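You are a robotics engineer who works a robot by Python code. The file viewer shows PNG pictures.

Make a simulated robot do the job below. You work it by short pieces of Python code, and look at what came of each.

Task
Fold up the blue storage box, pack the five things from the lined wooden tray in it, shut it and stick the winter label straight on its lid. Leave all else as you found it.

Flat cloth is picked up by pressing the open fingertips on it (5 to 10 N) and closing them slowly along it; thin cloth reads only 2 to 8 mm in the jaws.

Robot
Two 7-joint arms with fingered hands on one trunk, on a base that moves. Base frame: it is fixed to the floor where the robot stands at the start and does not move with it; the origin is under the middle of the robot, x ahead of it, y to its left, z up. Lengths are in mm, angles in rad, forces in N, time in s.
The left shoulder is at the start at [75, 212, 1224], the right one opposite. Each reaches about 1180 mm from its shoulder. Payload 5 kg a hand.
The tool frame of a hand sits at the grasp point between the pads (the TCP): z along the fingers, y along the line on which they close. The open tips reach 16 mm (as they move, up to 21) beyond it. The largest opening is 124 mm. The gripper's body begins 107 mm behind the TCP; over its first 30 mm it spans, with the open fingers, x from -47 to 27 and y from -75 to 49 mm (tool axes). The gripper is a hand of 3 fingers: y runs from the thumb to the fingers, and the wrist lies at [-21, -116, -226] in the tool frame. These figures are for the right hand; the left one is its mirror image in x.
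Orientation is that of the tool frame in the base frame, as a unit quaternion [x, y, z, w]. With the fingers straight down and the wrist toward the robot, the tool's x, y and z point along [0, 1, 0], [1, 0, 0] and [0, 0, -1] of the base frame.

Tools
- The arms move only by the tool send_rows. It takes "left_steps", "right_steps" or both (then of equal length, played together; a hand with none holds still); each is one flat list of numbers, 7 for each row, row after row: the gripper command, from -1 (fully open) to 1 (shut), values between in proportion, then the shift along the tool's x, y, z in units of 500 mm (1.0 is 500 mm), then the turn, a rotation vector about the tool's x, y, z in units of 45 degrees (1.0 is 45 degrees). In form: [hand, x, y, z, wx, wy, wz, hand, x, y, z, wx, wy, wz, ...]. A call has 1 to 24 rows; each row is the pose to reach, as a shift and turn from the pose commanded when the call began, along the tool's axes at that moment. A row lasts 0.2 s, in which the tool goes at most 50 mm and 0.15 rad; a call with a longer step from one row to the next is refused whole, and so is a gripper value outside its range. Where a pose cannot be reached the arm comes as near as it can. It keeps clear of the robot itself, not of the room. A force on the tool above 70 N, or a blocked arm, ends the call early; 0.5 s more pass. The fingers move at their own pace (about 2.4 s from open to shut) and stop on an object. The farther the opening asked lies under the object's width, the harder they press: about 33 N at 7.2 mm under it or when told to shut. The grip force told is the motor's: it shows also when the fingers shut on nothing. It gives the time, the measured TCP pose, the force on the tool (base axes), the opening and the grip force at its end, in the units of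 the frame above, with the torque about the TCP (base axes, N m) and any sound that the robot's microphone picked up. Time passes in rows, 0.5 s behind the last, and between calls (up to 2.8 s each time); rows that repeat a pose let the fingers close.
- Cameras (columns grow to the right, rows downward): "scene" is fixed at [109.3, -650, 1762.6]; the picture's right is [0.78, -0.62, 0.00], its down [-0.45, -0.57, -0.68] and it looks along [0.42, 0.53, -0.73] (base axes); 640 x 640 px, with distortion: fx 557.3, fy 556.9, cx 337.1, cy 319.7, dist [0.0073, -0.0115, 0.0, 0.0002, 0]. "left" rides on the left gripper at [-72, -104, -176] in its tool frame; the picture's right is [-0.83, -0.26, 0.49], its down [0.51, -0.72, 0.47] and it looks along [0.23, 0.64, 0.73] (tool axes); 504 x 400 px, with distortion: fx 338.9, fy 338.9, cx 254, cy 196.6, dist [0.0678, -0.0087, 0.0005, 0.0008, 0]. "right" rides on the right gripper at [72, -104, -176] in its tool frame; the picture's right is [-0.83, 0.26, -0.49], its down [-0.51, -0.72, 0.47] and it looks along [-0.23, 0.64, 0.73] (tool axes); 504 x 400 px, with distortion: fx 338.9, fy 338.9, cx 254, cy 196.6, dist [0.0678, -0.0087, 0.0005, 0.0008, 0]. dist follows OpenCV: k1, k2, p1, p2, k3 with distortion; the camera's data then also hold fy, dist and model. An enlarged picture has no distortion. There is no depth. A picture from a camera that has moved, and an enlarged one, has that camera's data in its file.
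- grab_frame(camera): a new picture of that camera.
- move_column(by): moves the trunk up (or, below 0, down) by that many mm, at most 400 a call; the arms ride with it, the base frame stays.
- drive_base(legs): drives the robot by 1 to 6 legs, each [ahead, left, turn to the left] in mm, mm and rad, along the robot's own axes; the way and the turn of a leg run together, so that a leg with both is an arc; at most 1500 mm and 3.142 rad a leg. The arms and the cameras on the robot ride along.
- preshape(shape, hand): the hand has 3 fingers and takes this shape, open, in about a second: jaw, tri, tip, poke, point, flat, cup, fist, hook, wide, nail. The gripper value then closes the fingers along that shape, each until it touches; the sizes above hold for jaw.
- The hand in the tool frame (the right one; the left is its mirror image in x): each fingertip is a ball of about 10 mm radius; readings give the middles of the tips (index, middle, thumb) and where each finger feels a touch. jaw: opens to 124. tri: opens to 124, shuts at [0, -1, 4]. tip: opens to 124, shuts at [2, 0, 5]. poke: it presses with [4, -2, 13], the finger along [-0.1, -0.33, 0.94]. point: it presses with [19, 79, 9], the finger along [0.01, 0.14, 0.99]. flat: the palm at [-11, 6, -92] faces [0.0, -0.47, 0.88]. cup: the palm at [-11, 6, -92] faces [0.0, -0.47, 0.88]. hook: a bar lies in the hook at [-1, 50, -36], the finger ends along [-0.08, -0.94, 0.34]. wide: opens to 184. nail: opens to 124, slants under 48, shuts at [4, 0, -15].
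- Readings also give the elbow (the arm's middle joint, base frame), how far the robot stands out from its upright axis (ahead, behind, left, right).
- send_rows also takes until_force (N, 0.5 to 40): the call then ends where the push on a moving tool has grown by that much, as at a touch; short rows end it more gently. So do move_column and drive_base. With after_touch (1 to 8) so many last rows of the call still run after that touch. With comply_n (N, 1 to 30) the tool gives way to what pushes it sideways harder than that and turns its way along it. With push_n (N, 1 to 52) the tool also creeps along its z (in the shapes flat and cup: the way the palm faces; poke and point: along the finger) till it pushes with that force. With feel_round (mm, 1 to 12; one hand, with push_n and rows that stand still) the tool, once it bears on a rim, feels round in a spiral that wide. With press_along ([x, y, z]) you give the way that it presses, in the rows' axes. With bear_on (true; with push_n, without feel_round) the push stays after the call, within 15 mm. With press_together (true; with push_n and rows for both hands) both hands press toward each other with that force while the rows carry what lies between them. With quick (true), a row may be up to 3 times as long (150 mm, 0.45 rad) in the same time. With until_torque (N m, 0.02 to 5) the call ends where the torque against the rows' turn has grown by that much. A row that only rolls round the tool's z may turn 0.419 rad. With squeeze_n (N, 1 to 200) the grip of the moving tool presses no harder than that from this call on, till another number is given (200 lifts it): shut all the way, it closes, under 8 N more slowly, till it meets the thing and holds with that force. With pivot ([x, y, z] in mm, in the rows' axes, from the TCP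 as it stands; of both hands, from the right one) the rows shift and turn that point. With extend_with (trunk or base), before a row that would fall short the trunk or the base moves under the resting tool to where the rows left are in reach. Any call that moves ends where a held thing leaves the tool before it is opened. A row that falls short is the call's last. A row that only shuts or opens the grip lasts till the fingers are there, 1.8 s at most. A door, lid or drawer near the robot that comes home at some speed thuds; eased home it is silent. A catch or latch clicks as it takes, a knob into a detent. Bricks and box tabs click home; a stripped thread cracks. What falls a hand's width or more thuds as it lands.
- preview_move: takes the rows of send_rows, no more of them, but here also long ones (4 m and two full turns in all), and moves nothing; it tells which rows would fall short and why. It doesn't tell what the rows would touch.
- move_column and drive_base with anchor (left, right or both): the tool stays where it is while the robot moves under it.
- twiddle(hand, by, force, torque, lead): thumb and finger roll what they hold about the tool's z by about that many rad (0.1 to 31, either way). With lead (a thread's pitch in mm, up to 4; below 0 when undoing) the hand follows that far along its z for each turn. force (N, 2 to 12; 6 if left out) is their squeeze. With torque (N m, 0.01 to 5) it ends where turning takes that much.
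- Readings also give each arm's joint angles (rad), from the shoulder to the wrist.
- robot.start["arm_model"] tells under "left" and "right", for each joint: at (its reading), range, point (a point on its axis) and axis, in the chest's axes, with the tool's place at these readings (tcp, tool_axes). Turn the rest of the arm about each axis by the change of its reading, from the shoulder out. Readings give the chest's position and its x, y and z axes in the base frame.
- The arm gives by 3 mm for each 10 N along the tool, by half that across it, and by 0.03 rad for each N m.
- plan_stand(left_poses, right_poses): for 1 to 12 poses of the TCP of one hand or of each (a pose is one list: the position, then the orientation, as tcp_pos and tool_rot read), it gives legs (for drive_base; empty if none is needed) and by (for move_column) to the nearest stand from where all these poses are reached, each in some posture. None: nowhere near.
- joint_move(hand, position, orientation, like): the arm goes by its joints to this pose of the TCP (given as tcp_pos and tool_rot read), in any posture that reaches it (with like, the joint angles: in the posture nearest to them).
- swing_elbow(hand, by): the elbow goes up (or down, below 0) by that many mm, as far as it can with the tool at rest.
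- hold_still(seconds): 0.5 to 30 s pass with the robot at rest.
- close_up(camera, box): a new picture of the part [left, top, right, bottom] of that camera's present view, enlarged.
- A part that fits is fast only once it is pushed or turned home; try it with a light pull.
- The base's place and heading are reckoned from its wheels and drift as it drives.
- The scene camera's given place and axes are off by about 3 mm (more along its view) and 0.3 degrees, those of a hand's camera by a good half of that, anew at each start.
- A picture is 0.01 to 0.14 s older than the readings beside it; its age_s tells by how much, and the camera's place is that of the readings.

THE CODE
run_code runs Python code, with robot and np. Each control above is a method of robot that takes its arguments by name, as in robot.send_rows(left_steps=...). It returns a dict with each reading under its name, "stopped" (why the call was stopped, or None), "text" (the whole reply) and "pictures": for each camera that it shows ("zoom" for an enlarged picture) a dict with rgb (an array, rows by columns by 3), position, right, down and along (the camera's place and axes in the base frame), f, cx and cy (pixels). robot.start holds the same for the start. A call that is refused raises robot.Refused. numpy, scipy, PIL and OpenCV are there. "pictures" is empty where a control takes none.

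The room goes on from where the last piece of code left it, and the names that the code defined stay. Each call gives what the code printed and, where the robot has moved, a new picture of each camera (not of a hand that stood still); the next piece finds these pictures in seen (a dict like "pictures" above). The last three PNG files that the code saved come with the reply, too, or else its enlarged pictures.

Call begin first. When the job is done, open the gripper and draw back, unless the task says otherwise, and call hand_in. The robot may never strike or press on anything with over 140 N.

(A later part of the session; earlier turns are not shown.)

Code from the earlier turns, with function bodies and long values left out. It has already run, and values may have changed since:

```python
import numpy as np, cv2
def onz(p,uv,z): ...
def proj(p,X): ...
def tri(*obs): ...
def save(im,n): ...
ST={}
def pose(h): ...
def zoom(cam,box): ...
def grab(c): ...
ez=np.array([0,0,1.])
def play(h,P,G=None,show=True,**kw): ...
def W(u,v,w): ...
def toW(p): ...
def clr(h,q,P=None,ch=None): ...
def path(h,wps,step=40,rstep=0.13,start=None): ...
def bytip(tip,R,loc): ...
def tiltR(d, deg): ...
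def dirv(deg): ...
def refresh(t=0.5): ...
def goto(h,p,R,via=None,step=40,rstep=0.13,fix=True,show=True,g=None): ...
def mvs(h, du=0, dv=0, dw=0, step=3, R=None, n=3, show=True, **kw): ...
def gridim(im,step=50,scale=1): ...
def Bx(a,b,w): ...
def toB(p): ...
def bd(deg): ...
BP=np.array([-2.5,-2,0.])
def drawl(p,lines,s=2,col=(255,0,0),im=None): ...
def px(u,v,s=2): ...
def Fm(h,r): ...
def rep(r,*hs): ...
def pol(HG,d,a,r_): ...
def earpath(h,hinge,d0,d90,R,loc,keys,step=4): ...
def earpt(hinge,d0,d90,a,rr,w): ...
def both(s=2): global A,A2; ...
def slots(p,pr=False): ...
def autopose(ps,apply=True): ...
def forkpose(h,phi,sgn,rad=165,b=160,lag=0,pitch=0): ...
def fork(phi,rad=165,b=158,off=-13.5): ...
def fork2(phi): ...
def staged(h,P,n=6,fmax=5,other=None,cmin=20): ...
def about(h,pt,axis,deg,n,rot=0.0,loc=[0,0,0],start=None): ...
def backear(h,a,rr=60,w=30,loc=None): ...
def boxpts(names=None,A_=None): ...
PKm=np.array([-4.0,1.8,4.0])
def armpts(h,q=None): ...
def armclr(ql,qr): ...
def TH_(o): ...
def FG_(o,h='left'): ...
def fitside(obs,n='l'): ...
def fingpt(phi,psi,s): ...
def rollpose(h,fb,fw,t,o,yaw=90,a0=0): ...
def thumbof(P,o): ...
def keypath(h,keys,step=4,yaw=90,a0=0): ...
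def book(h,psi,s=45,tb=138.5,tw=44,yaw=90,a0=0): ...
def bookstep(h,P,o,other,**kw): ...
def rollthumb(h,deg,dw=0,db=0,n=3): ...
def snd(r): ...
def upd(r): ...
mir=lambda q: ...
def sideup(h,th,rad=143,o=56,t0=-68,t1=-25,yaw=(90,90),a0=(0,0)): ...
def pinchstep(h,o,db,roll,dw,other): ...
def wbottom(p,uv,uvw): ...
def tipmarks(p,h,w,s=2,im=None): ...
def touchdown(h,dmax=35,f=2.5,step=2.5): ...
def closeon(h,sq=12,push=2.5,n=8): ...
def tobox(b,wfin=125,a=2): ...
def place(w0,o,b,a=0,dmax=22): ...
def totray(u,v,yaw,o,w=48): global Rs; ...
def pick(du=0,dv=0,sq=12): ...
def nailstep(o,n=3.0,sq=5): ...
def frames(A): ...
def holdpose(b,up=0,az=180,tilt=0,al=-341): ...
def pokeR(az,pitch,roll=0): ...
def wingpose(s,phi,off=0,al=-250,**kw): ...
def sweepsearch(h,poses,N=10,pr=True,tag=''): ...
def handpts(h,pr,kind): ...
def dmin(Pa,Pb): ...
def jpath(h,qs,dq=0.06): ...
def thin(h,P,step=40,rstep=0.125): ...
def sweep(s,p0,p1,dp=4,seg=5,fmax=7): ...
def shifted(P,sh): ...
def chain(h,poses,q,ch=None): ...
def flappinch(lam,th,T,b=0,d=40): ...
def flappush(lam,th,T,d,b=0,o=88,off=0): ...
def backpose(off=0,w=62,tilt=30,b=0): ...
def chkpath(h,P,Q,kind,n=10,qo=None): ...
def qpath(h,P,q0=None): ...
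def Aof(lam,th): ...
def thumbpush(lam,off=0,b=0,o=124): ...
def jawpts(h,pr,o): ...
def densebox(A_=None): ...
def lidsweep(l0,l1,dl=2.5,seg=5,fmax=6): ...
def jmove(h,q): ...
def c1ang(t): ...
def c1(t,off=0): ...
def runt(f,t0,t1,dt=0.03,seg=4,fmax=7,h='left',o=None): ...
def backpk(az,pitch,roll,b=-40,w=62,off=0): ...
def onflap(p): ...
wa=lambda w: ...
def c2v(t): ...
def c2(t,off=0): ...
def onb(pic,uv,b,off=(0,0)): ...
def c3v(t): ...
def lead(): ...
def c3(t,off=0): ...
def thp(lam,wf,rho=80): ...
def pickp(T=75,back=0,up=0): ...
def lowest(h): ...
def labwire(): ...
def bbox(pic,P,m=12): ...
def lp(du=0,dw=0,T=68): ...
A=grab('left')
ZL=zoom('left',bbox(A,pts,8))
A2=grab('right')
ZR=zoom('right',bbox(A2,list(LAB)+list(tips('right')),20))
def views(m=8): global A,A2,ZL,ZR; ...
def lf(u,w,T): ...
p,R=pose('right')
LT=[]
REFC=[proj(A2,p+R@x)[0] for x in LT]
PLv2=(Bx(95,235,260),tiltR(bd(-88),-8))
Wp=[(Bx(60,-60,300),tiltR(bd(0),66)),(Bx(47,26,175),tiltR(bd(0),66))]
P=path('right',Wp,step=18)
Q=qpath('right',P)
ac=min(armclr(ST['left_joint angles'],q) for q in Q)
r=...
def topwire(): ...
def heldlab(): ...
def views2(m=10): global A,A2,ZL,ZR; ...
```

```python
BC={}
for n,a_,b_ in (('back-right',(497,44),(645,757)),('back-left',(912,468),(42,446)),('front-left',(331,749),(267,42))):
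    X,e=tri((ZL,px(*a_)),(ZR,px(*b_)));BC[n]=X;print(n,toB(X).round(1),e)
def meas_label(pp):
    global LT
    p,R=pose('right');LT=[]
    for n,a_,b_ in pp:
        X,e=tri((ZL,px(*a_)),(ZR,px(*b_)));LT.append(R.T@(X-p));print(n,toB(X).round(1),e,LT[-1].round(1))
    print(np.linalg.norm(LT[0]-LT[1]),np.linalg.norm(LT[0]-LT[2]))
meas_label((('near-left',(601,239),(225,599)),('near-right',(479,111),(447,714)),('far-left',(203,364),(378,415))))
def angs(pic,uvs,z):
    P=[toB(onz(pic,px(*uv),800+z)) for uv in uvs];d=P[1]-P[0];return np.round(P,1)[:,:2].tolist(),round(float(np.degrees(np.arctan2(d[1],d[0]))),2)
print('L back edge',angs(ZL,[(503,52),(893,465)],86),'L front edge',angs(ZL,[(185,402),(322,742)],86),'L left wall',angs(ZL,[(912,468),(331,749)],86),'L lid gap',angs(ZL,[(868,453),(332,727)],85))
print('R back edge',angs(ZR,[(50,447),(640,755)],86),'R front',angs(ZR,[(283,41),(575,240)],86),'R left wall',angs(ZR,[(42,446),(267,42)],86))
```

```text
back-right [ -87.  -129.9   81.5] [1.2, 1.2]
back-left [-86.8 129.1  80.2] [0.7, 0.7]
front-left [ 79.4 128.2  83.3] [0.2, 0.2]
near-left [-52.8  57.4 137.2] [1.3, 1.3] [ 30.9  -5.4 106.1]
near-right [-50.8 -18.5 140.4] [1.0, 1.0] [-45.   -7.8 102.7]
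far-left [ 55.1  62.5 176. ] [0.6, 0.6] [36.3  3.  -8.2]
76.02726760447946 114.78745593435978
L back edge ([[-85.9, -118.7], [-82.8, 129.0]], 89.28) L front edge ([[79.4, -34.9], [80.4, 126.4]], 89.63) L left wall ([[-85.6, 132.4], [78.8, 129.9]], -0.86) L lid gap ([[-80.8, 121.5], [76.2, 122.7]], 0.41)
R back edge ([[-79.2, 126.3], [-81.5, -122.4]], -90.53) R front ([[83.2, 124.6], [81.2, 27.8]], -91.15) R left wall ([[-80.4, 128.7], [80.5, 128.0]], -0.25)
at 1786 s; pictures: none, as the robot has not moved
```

```python
BP[0]-=3;BP[2]-=0.5
def labframe():
    e2=LT[0]-LT[1];e2/=np.linalg.norm(e2);e1=LT[2]-LT[0];e1-=e2*(e1@e2);e1/=np.linalg.norm(e1)
    e1b=(LT[2]-LT[0])/np.linalg.norm(LT[2]-LT[0]);e2b=e2-e1b*(e2@e1b);e2b/=np.linalg.norm(e2b)
    e1=(e1+e1b);e1/=np.linalg.norm(e1);e2=e2+e2b;e2-=e1*(e2@e1);e2/=np.linalg.norm(e2)
    return (LT[0]+LT[1])/2,np.c_[e1,e2,np.cross(e1,e2)]
def labpose(w,s=20,a=-57.3,b=20.5,yaw=0):
    m,F=labframe();s=np.radians(s);e1=bd(yaw)*np.cos(s)+ez*np.sin(s);e2=bd(90+yaw)
    R=np.c_[e1,e2,np.cross(e1,e2)]@F.T
    return bytip(Bx(a,b,w),R,m)
pr=labpose(96);print(toB(pr[0]),pr[1].round(2))
P=path('right',[pr],step=8,rstep=0.04);r,ok=staged('right',P,n=8,fmax=3);r=goto('right',*pr)
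views2()
```

```text
[ 40.83  22.86 132.96] [[-0.14  0.4  -0.91]
 [ 0.99  0.1  -0.11]
 [ 0.05 -0.91 -0.41]]
6 / 6 F [0.3 0.1 0.3] ['right_touch: [[10.1, -1.5, 4.8], [-15.4, -1.0, 3.7], [-0.3, -1.7, 4.2]]']  239
  > right_touch: [[8.6, -1.6, 5.4], [-16.3, -0.9, 4.4], [0.1, -1.9, 5.4]]
right tcp [ 40.8  23.6 131.5] tips [[39.4, 32.0, 123.2], [38.8, 7.8, 122.0], [33.0, 23.1, 138.5]] F [-0.2 -0.   0.5] w 0.0 clr (241, 'upper')
at 1790 s; pictures: scene, right, a.png, b.png
```

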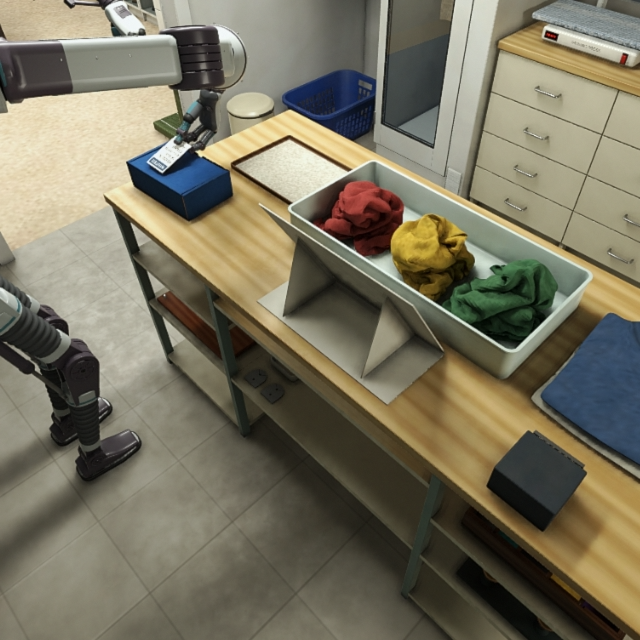

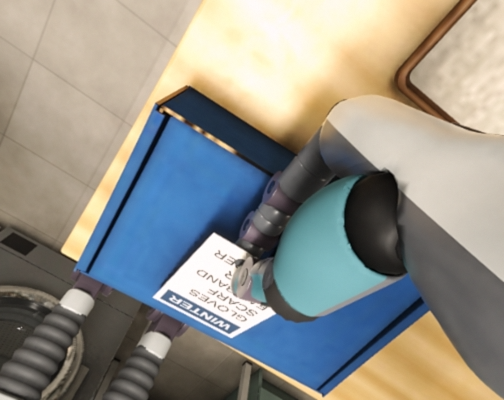

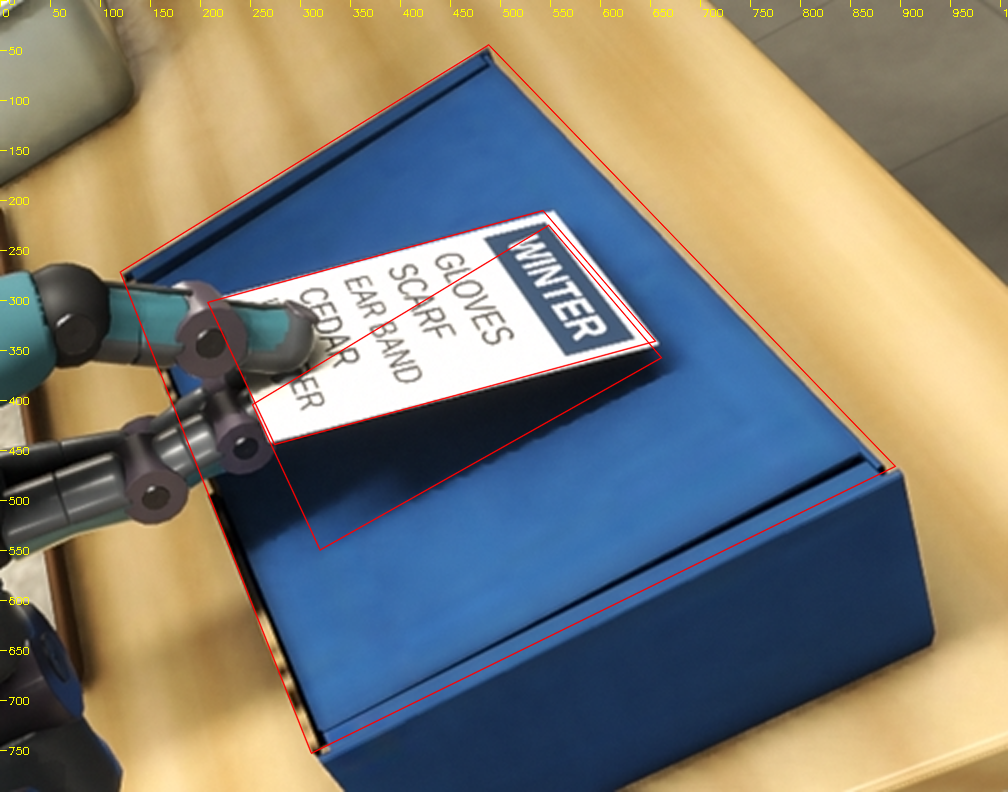

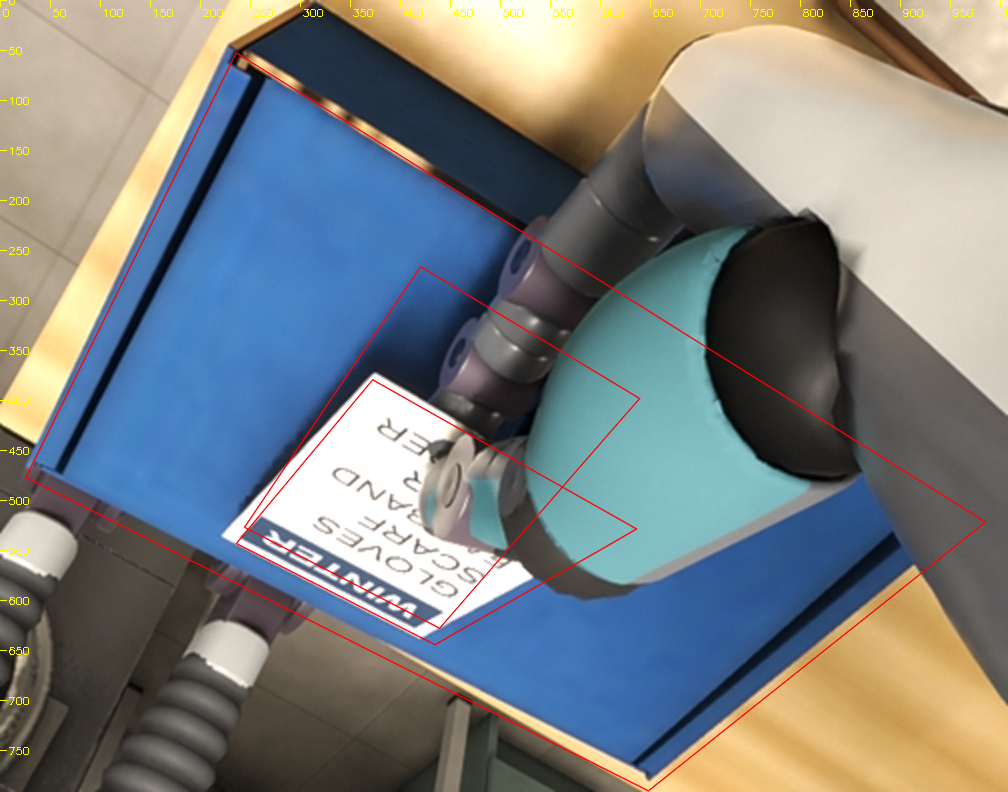

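```python
for n,a_,b_ in (('back-right',(487,48),(651,780)),('back-left',(902,471),(28,466)),('front-left',(321,753),(227,59))):
    X,e=tri((ZL,px(*a_)),(ZR,px(*b_)));BC[n]=X;print(n,toB(X).round(1),e)
meas_label((('near-left',(659,344),(223,536)),('near-right',(553,211),(423,638)),('far-left',(273,444),(374,373))))
m,F=labframe();R=pose('right')[1];e1=R@F[:,0];e2=R@F[:,1]
print('yaw',np.degrees(np.arctan2(e1@bd(90),e1@bd(0))),'slope',np.degrees(np.arcsin(e1[2])),'roll',np.degrees(np.arcsin(e2[2])))
```

```text
back-right [ -82.8 -130.2   82.6] [0.9, 0.9]
back-left [-84.  129.5  82.4] [1.2, 1.2]
front-left [ 80.7 129.8  85.7] [0.2, 0.2]
near-left [-56.5  63.4  96.3] [0.9, 0.9] [ 35.4  -6.4 105. ]
near-right [-59.  -13.5  93.8] [1.0, 1.0] [-41.6  -7.8 104.9]
far-left [ 51.4  59.6 133.5] [0.7, 0.7] [36.3  3.8 -8.7]
76.9659989716049 114.16859698714802
yaw -2.279095781456679 slope 18.97118670039723 roll 1.7963690953932314
at 1790 s; pictures: none, as the robot has not moved
```

```python
pr=labpose(88.5,s=19.5,a=-58,b=20.3);print(toB(pr[0]))
P=path('right',[pr],step=2.5,rstep=0.015);r,ok=staged('right',P,n=8,fmax=3);r=goto('right',*pr)
def views3():
    global A,A2,ZL,ZR
    refresh();pts=list(heldlab())+[Bx(-85,20,85),Bx(-85,70,85),Bx(60,60,85)]
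    A=grab('left');ZL=zoom('left',bbox(A,pts,8));save(gridim(drawl(ZL,topwire()+[heldlab()])),'a.png')
    A2=grab('right');ZR=zoom('right',bbox(A2,pts,8));save(gridim(drawl(ZR,topwire()+[heldlab()])),'b.png')
views3()
```

```text
[ 40.38  23.   125.84]
3 / 3 F [-0.3 -0.   0.1] ['right_touch: [[8.2, 0.1, 3.8], [-14.7, -0.3, 4.6], [0.0, -2.3, 4.0]]']  246
  > right_touch: [[8.5, -1.7, 4.3], [-14.9, -0.2, 1.9], [-0.1, -2.3, 4.1]]
right tcp [ 39.8  24.  124.7] tips [[37.6, 32.7, 117.3], [38.2, 8.3, 116.0], [32.6, 24.1, 133.0]] F [ 0.4  0.2 -0.1] w 0.0 clr (247, 'upper')
at 1794 s; pictures: scene, right, a.png, b.png
```

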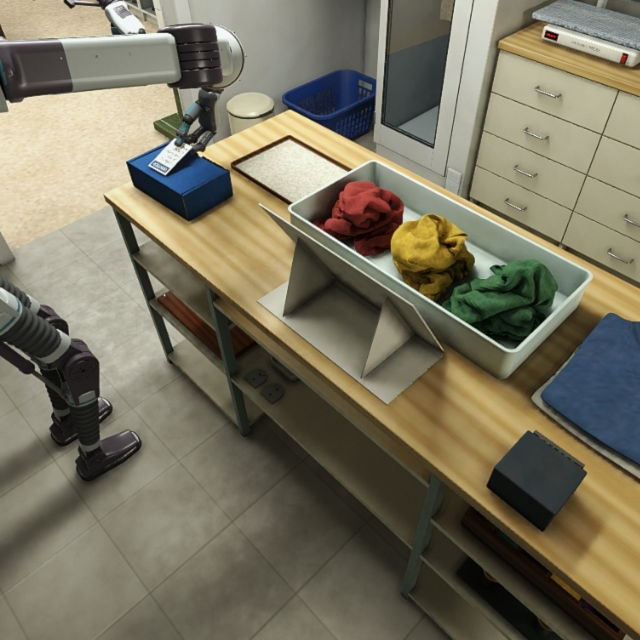

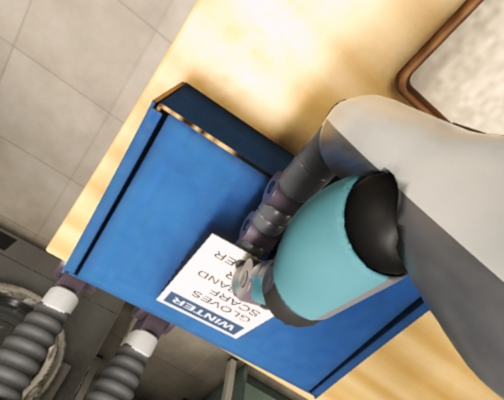

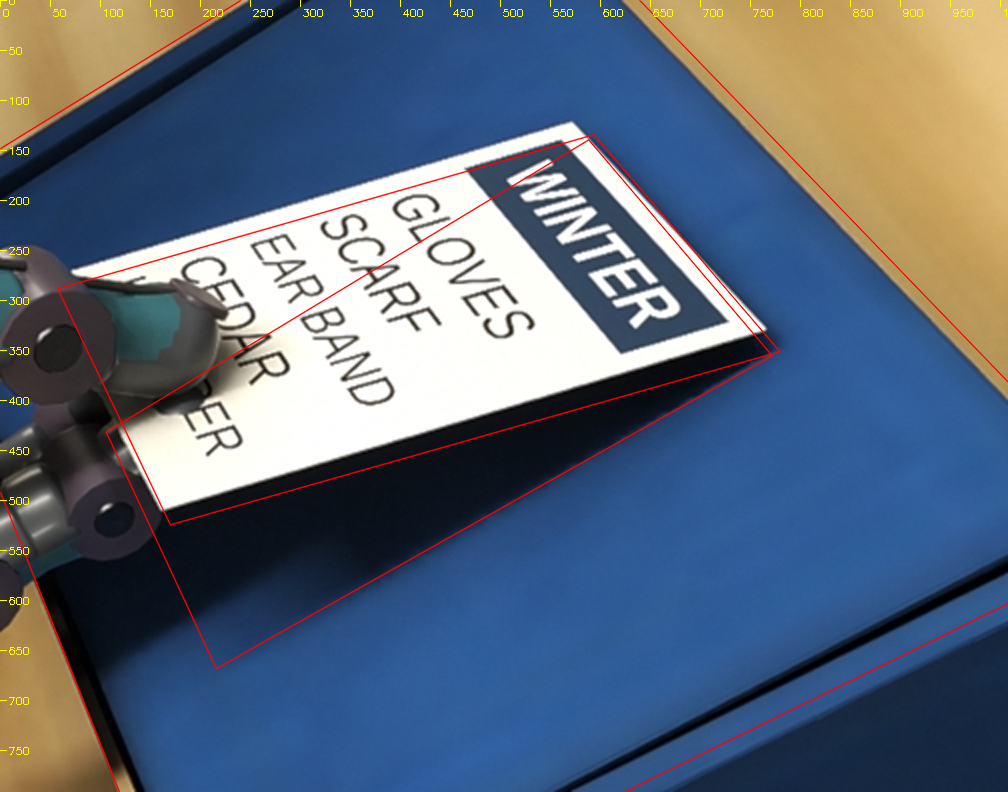

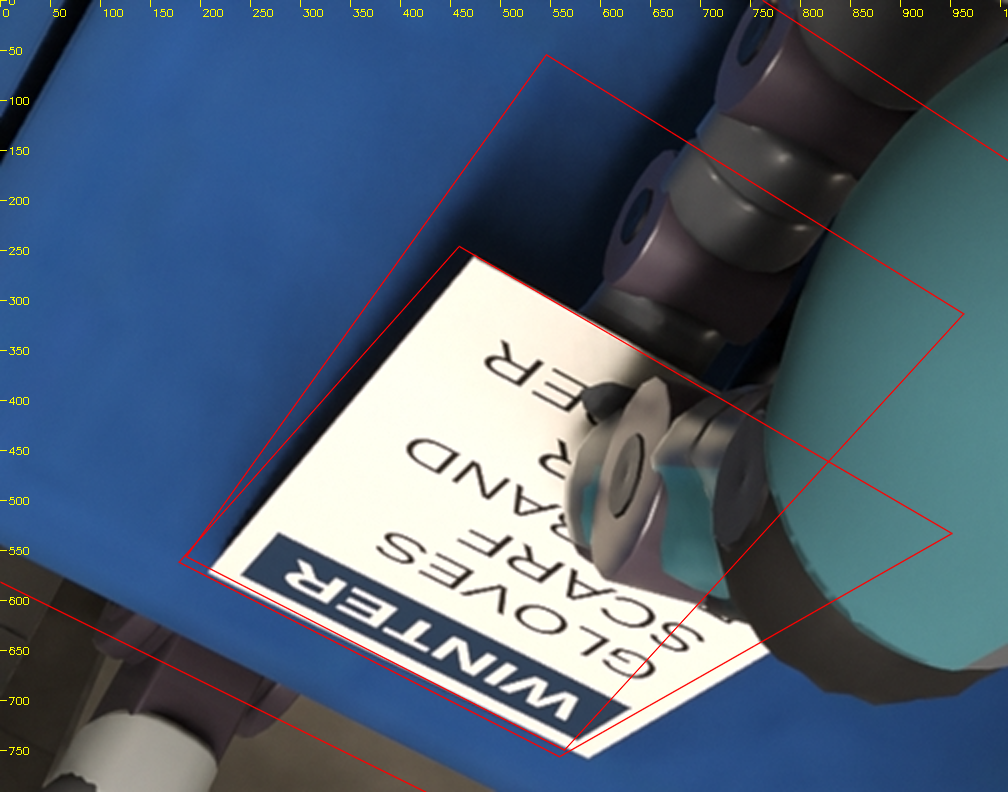

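```python
meas_label((('near-left',(768,329),(208,572)),('near-right',(573,122),(589,759)),('far-left',(162,511),(475,256))))
def labang():
    m,F=labframe();p,R=pose('right');e1=R@F[:,0];e2=R@F[:,1]
    print('rear mid',toB(p+R@m).round(1),'yaw',np.degrees(np.arctan2(e1@bd(90),e1@bd(0))).round(2),'slope',np.degrees(np.arcsin(e1[2])).round(1),'roll',np.degrees(np.arcsin(e2[2])).round(1))
labang()
pr=labpose(82.5,s=20.5,a=-58,b=20.3);print(toB(pr[0]))
P=path('right',[pr],step=2.0,rstep=0.015);r=play('right',P+[P[-1]]*2,show=False);rep(r,'right')
views3()
```

```text
near-left [-59.2  53.5  86.9] [0.8, 0.8] [ 29.6  -6.2 105.8]
near-right [-56.6 -23.   87.8] [0.8, 0.8] [-47.   -7.2 103.1]
far-left [ 49.5  58.  126.4] [0.4, 0.4] [33.9  2.8 -9.5]
76.57927581493584 115.7602794363615
rear mid [-57.9  15.3  87.4] yaw 2.28 slope 19.9 roll -0.7
[ 39.73  25.24 120.67]
  > right_touch: [[8.1, -1.3, 4.1], [-15.1, -0.9, 2.4], [0.0, -1.9, 4.4]]
right tcp [ 40.9  25.  122.2] tips [[39.1, 33.8, 114.8], [38.8, 9.5, 113.3], [33.6, 25.3, 130.4]] F [-0.1  0.3  0.2] w 0.0 clr (240, 'upper')
at 1796 s; pictures: scene, right, a.png, b.png
```

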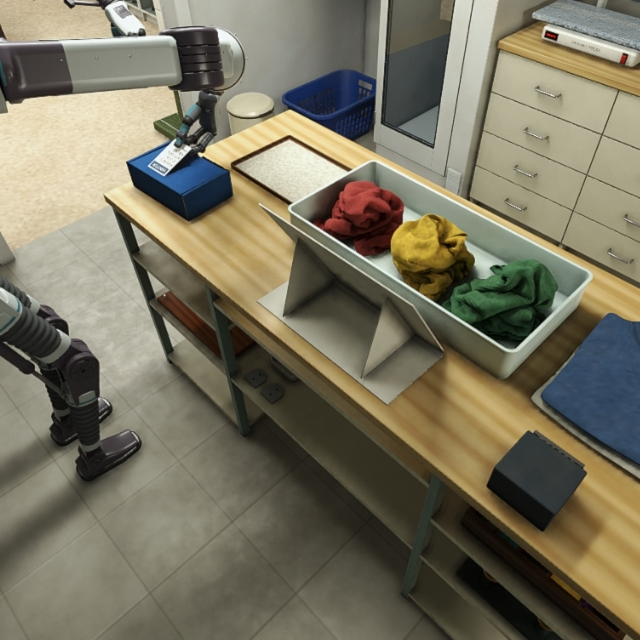

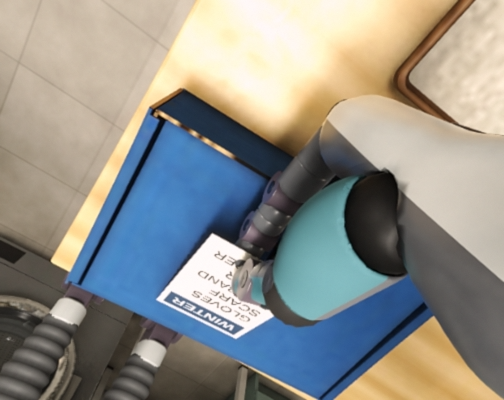

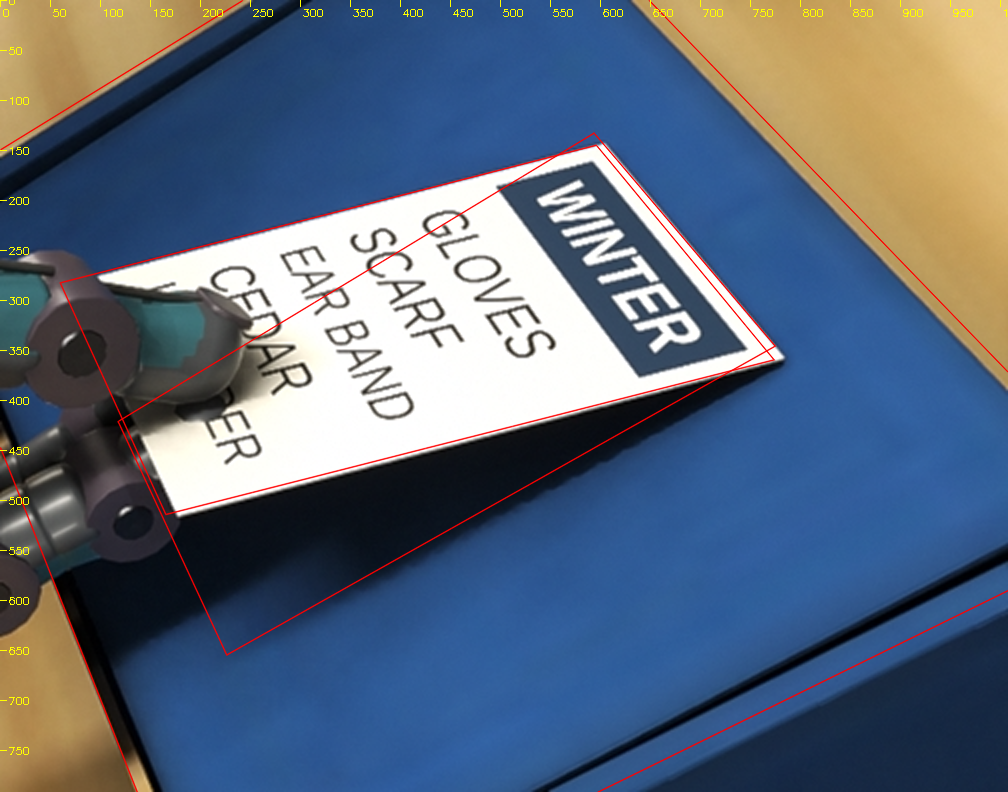

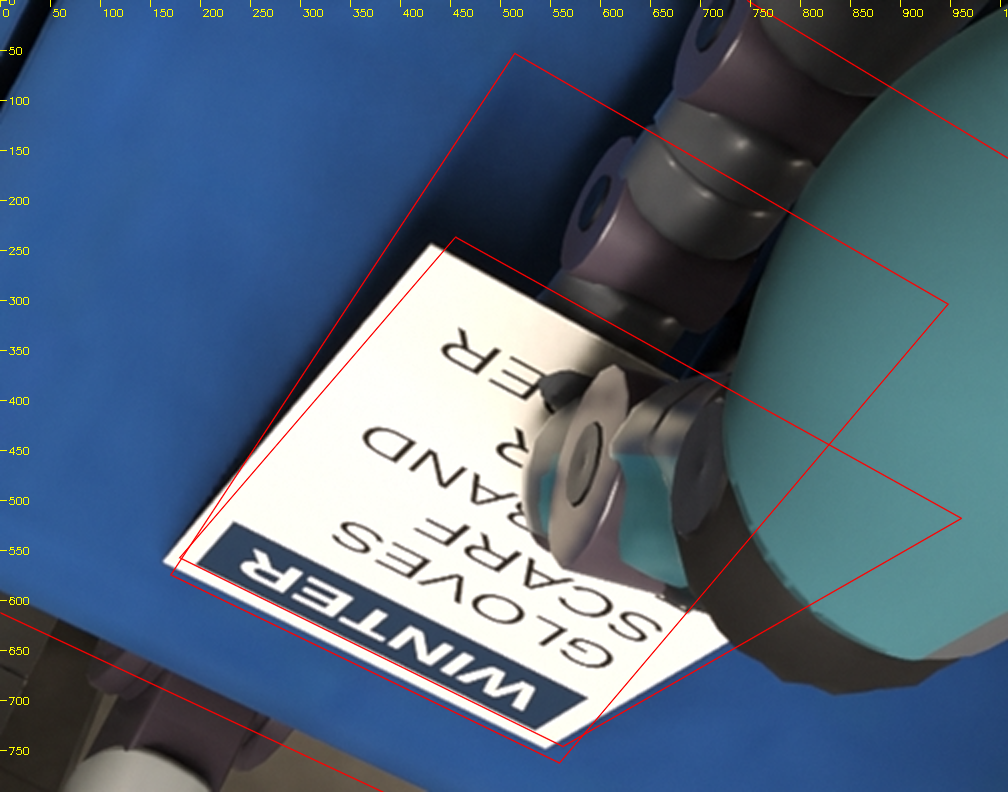

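```python
meas_label((('near-left',(785,357),(163,561)),('near-right',(602,143),(545,749)),('far-left',(177,517),(430,243))));labang()
pr=labpose(80.5,s=20.5,a=-58.5,b=20.3);print(toB(pr[0]))
P=path('right',[pr],step=1.5,rstep=0.015);r=play('right',P+[P[-1]]*3,show=False);rep(r,'right')
views3()
```

```text
near-left [-57.8  60.7  84.8] [0.2, 0.2] [ 31.5  -7.8 106.7]
near-right [-57.4 -14.9  85.7] [0.2, 0.2] [-43.9  -9.3 102.9]
far-left [ 50.   60.7 125.2] [0.3, 0.3] [36.2  1.6 -7.9]
75.5530093692064 115.07015688481793
rear mid [-57.6  22.9  85.3] yaw 0.27 slope 20.6 roll -0.6
[ 40.1   21.77 117.44]
  > right_touch: [[8.1, -0.9, 3.6], [-16.2, -0.9, 3.3], [0.1, -1.9, 5.1]]
right tcp [ 42.   21.5 117.7] tips [[40.2, 30.4, 110.4], [40.2, 6.3, 108.5], [34.8, 21.8, 125.9]] F [0.  0.2 0. ] w 0.0 clr (236, 'upper')
at 1798 s; pictures: scene, right, a.png, b.png
```

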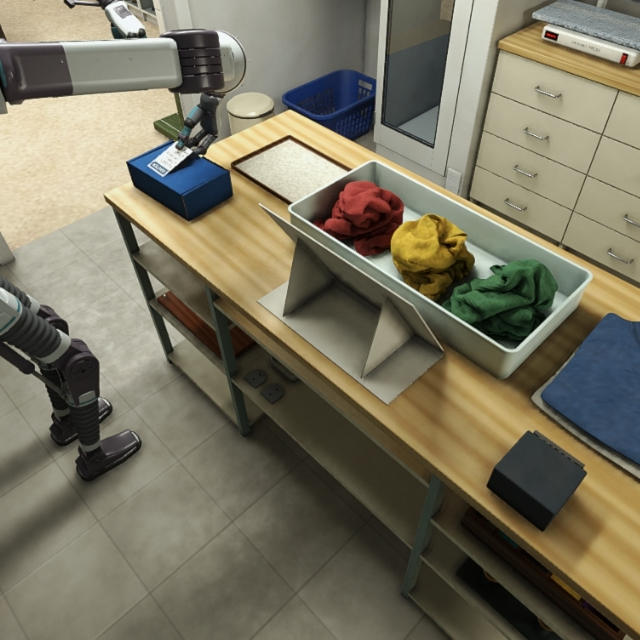

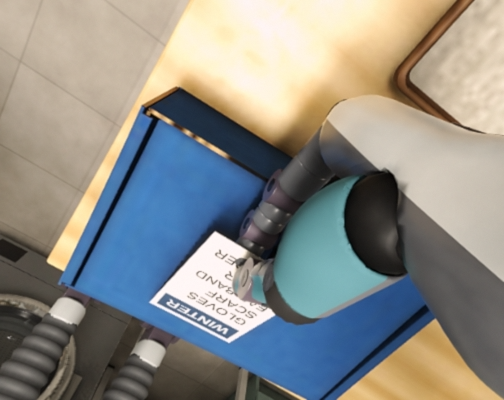

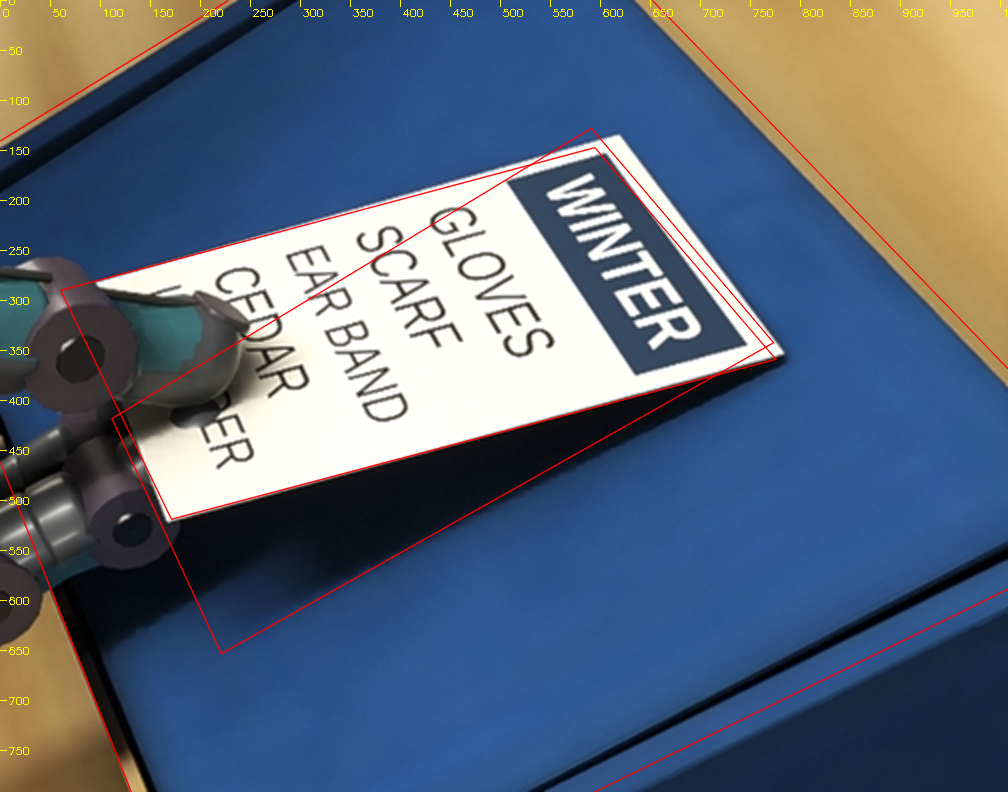

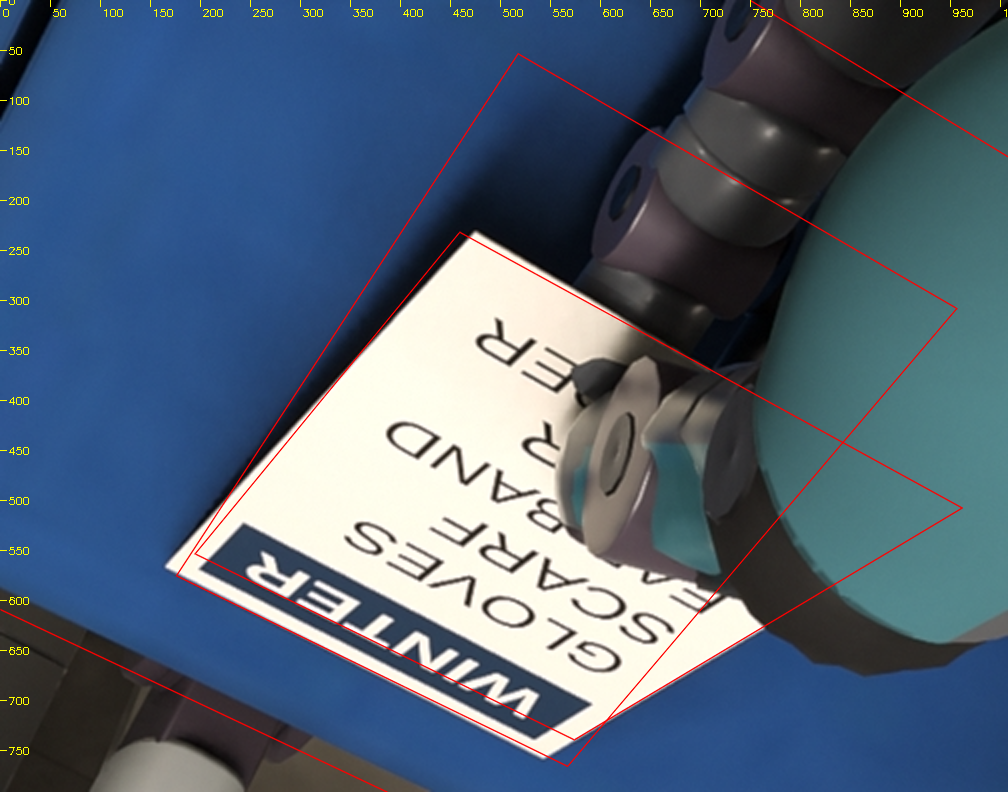

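```python
meas_label((('near-left',(785,353),(165,566)),('near-right',(620,135),(543,759)),('far-left',(167,522),(475,231))));labang()
m,F=labframe();p,R=pose('right');rm=p+R@m;e1=R@F[:,0];nn=R@F[:,2]
RP=tiltR(bd(-90),3)
pin=bytip(rm+e1*8+nn*10.3,RP,PKm);print(toB(pin[0]))
P=path('left',[(Bx(20,170,250),RP),(pin[0]+ez*110,RP),(pin[0]+ez*14,RP)],step=20);Q=qpath('left',P)
RH=handpts('right',pose('right'),'jaw');print(min(armclr(q,ST['right_joint angles']) for q in Q),min(dmin(handpts('left',x,'poke'),RH) for x in P),dmin(handpts('left',pin,'poke'),np.linspace(rm,rm+e1*114,20)))
```

```text
near-left [-58.   61.1  85.5] [0.1, 0.1] [ 35.3 -12.  105.9]
near-right [-61.4 -14.8  84. ] [0.1, 0.1] [-40.7 -13.5 106.4]
far-left [ 51.8  55.9 119.5] [0.4, 0.4] [34.7  3.  -8.1]
75.96227981360977 115.06853922757188
rear mid [-59.7  23.1  84.8] yaw -2.81 slope 17.2 roll 1.1
[-51.15  24.3  101.07]
maxerr 0.0 [ 1.66  0.71 -1.93  2.03  1.4  -0.64 -0.18]
(87, 'hand', 'fore2') 40.5 19.7
at 1798 s; pictures: none, as the robot has not moved
```

```python
P=about('right',rm,ez,2.8,4,rot=1.0);r=play('right',P+[P[-1]]*3,show=False);rep(r,'right')
views3()
```

```text
> right_touch: [[9.0, -1.4, 3.9], [-13.2, 48.3, -24.7], [0.5, -1.5, 3.9]]
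right tcp [ 37.9  25.7 117. ] tips [[35.9, 33.7, 108.6], [36.3, 10.3, 109.5], [30.6, 25.6, 125.2]] F [ 0.8 -1.5  2. ] w 0.0 clr (242, 'upper')
at 1800 s; pictures: scene, right, a.png, b.png
```

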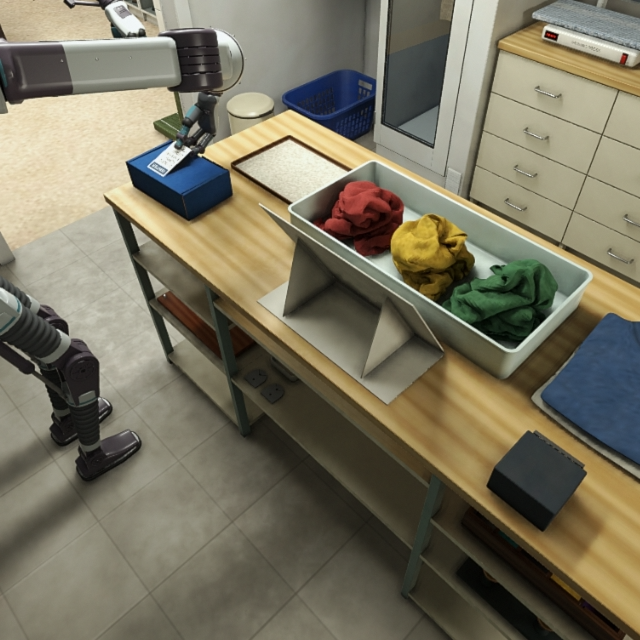

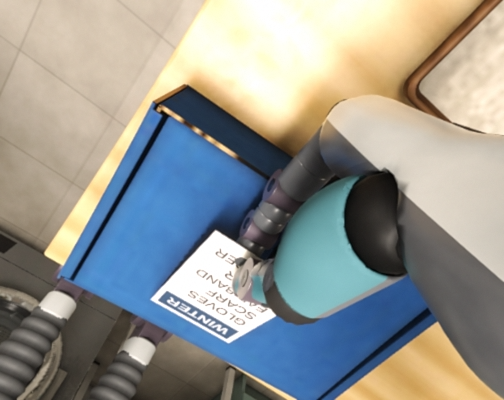

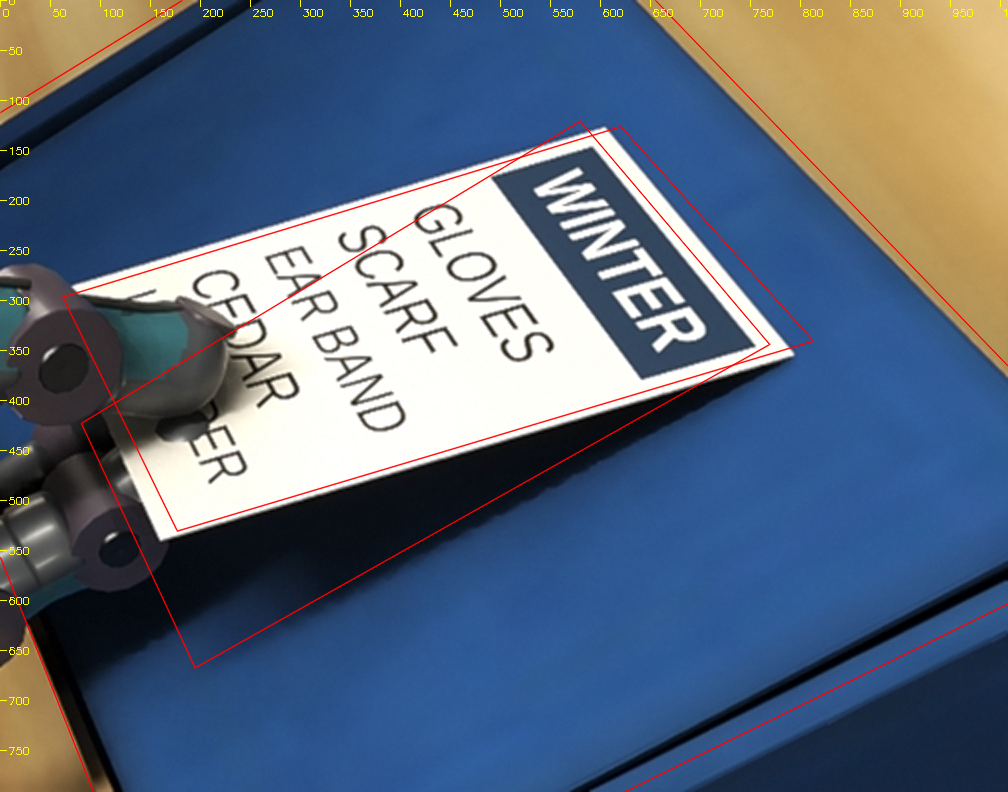

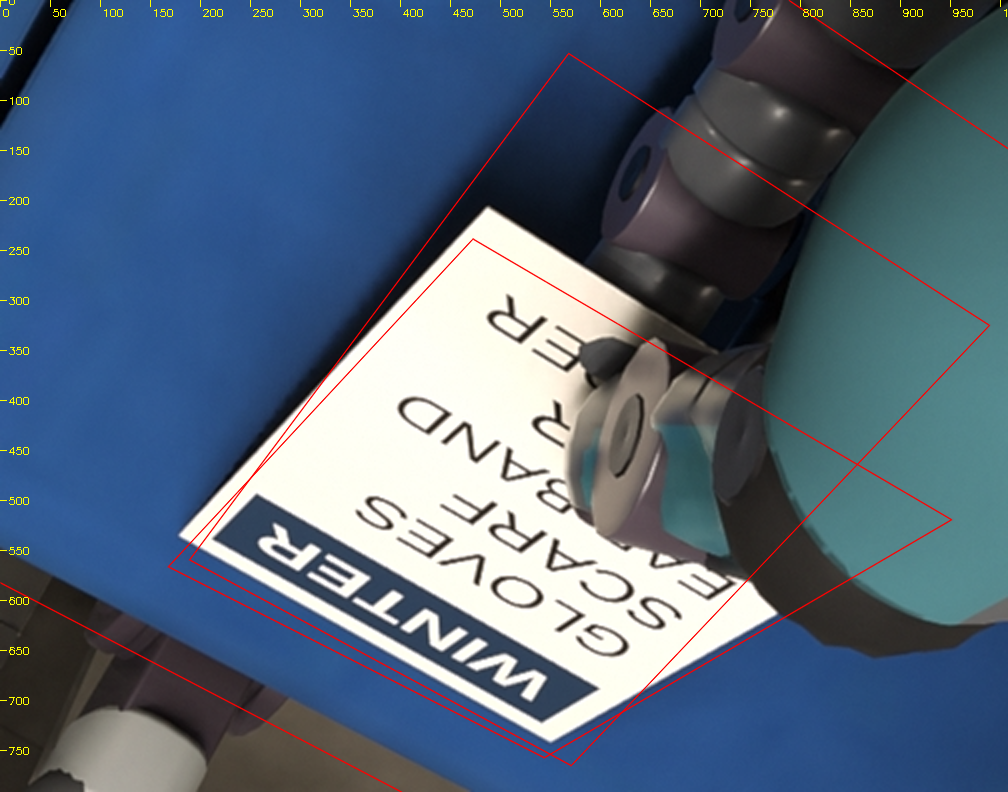

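```python
meas_label((('near-left',(795,354),(179,535)),('near-right',(606,127),(551,742)),('far-left',(161,540),(487,206))));labang()
r=mvs('right',dw=3,step=1.5)
labang()
views3()
```

```text
near-left [-59.7  61.1  82.6] [1.2, 1.2] [ 35.7  -8.7 103. ]
near-right [-60.5 -15.3  82.8] [1.2, 1.2] [-40.6 -12.5 103.6]
far-left [ 49.7  60.8 118.3] [0.9, 0.9] [ 34.9   5.3 -11.3]
76.41103927627994 115.11492058411142
rear mid [-60.1  22.9  82.7] yaw -0.37 slope 18.1 roll -0.2
  > right_touch: [[8.6, -0.9, 4.1], [-15.0, -0.7, 4.3], [0.6, -1.5, 3.9]]
right tcp [ 40.3  24.9 119.8] tips [[38.3, 32.9, 111.4], [39.1, 8.9, 111.0], [33.0, 24.7, 128.0]] F [-0.4 -0.1  0.5] w 0.0 clr (241, 'upper')
rear mid [-57.9  21.8  86. ] yaw -0.2 slope 17.8 roll -0.2
at 1801 s; pictures: scene, a.png, b.png
```

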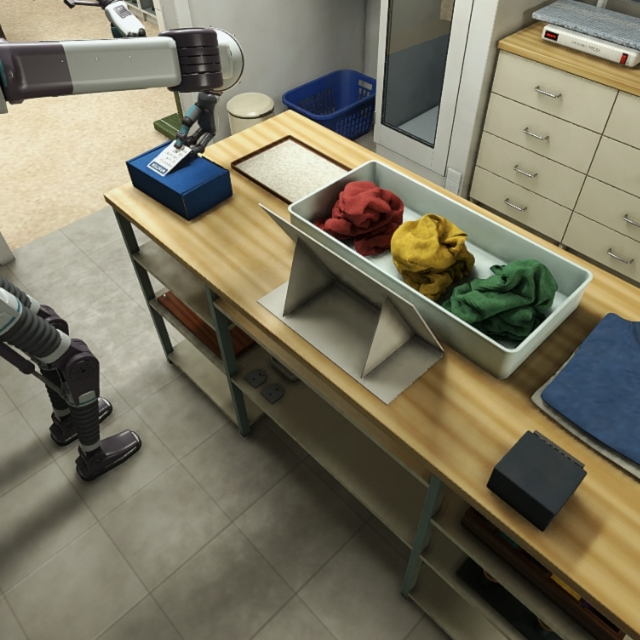

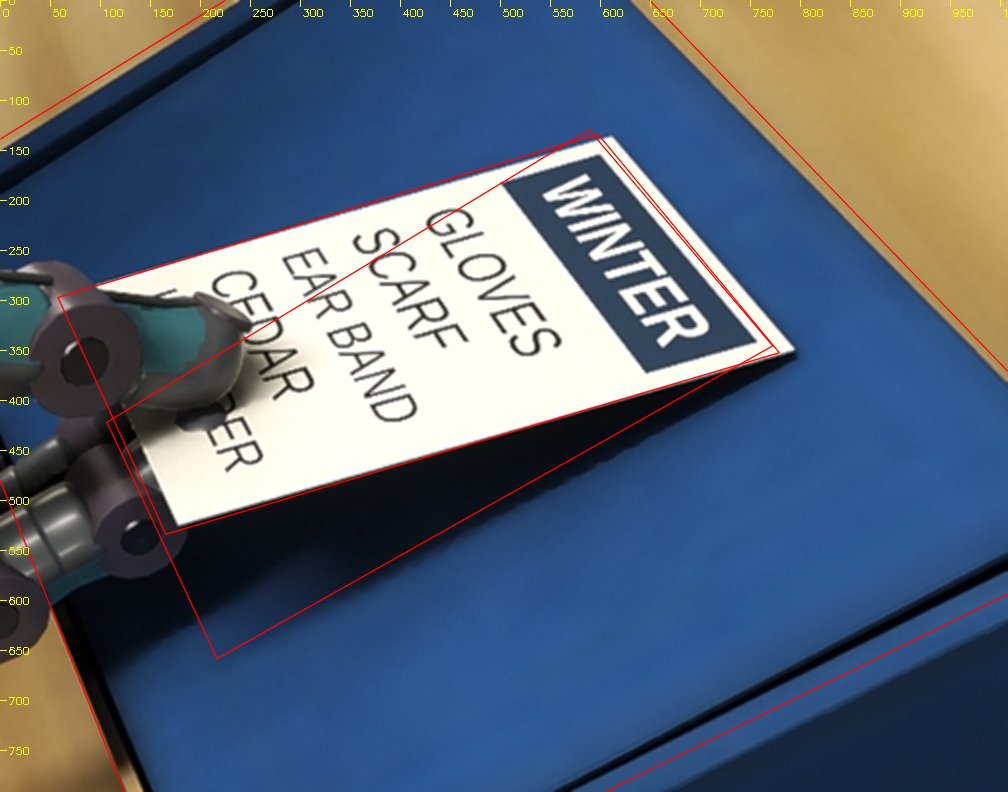

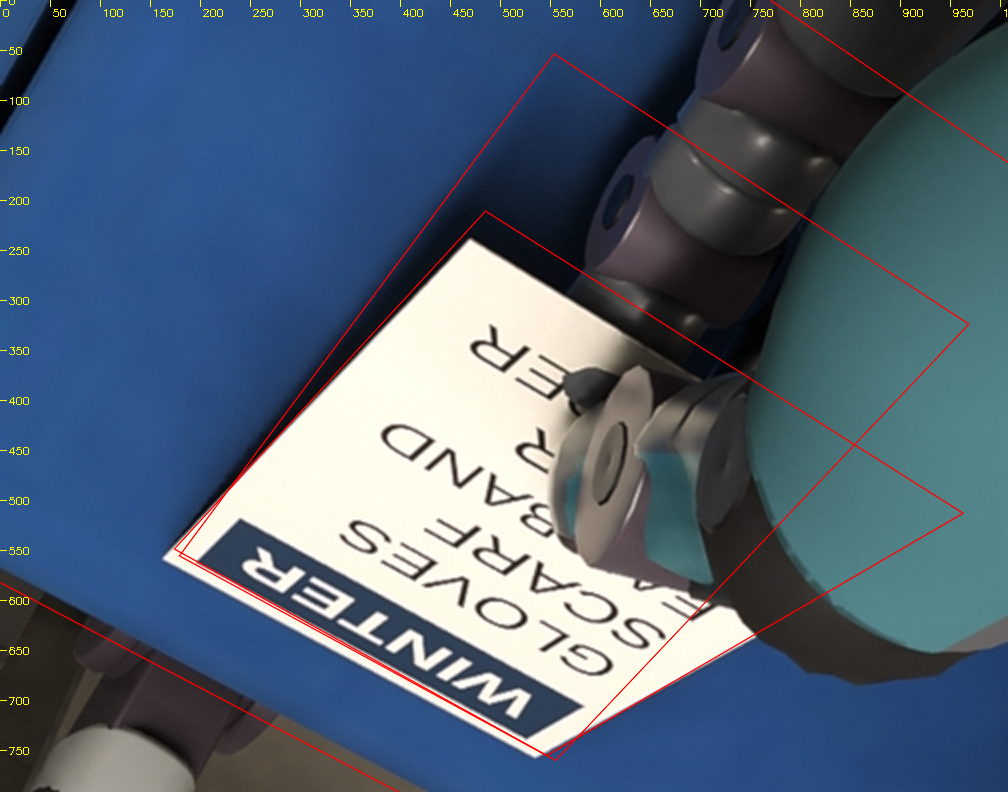

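```python
meas_label((('near-left',(795,350),(163,558)),('near-right',(612,137),(535,757)),('far-left',(178,524),(470,238))));labang()
print('rear edge box L',angs(ZL,[(1007,370),(660,20)],85))
print('left lid edge',angs(ZL,[(575,790),(1005,565)],84))
print('label rear L',angs(ZL,[(795,350),(612,137)],84))
print('rear edge box R',angs(ZR,[(0,562),(430,790)],85))
print('label rear R',angs(ZR,[(163,558),(535,757)],84))
save(A['rgb'],'c.png') if False else None
from PIL import Image
Image.fromarray(A['rgb']).resize((1008,800),Image.LANCZOS).save('c.png')
```

```text
near-left [-60.3  60.8  85.8] [0.4, 0.4] [ 36.5  -9.7 105.4]
near-right [-60.5 -15.2  84.9] [0.5, 0.5] [-39.4 -12.4 106.1]
far-left [ 48.7  60.  122.3] [0.5, 0.5] [35.   2.9 -8.8]
75.9872636700721 114.93934592023909
rear mid [-60.4  22.8  85.4] yaw -0.39 slope 18.5 roll 0.6
rear edge box L ([[-83.9, 87.3], [-82.6, -39.0]], -89.41)
left lid edge ([[12.0, 124.2], [-63.3, 122.0]], -178.31)
label rear L ([[-60.4, 59.7], [-60.5, -15.6]], -90.03)
rear edge box R ([[-80.4, 82.7], [-80.5, -5.2]], -90.08)
label rear R ([[-62.7, 60.2], [-62.1, -16.2]], -89.58)
at 1801 s; pictures: c.png
```

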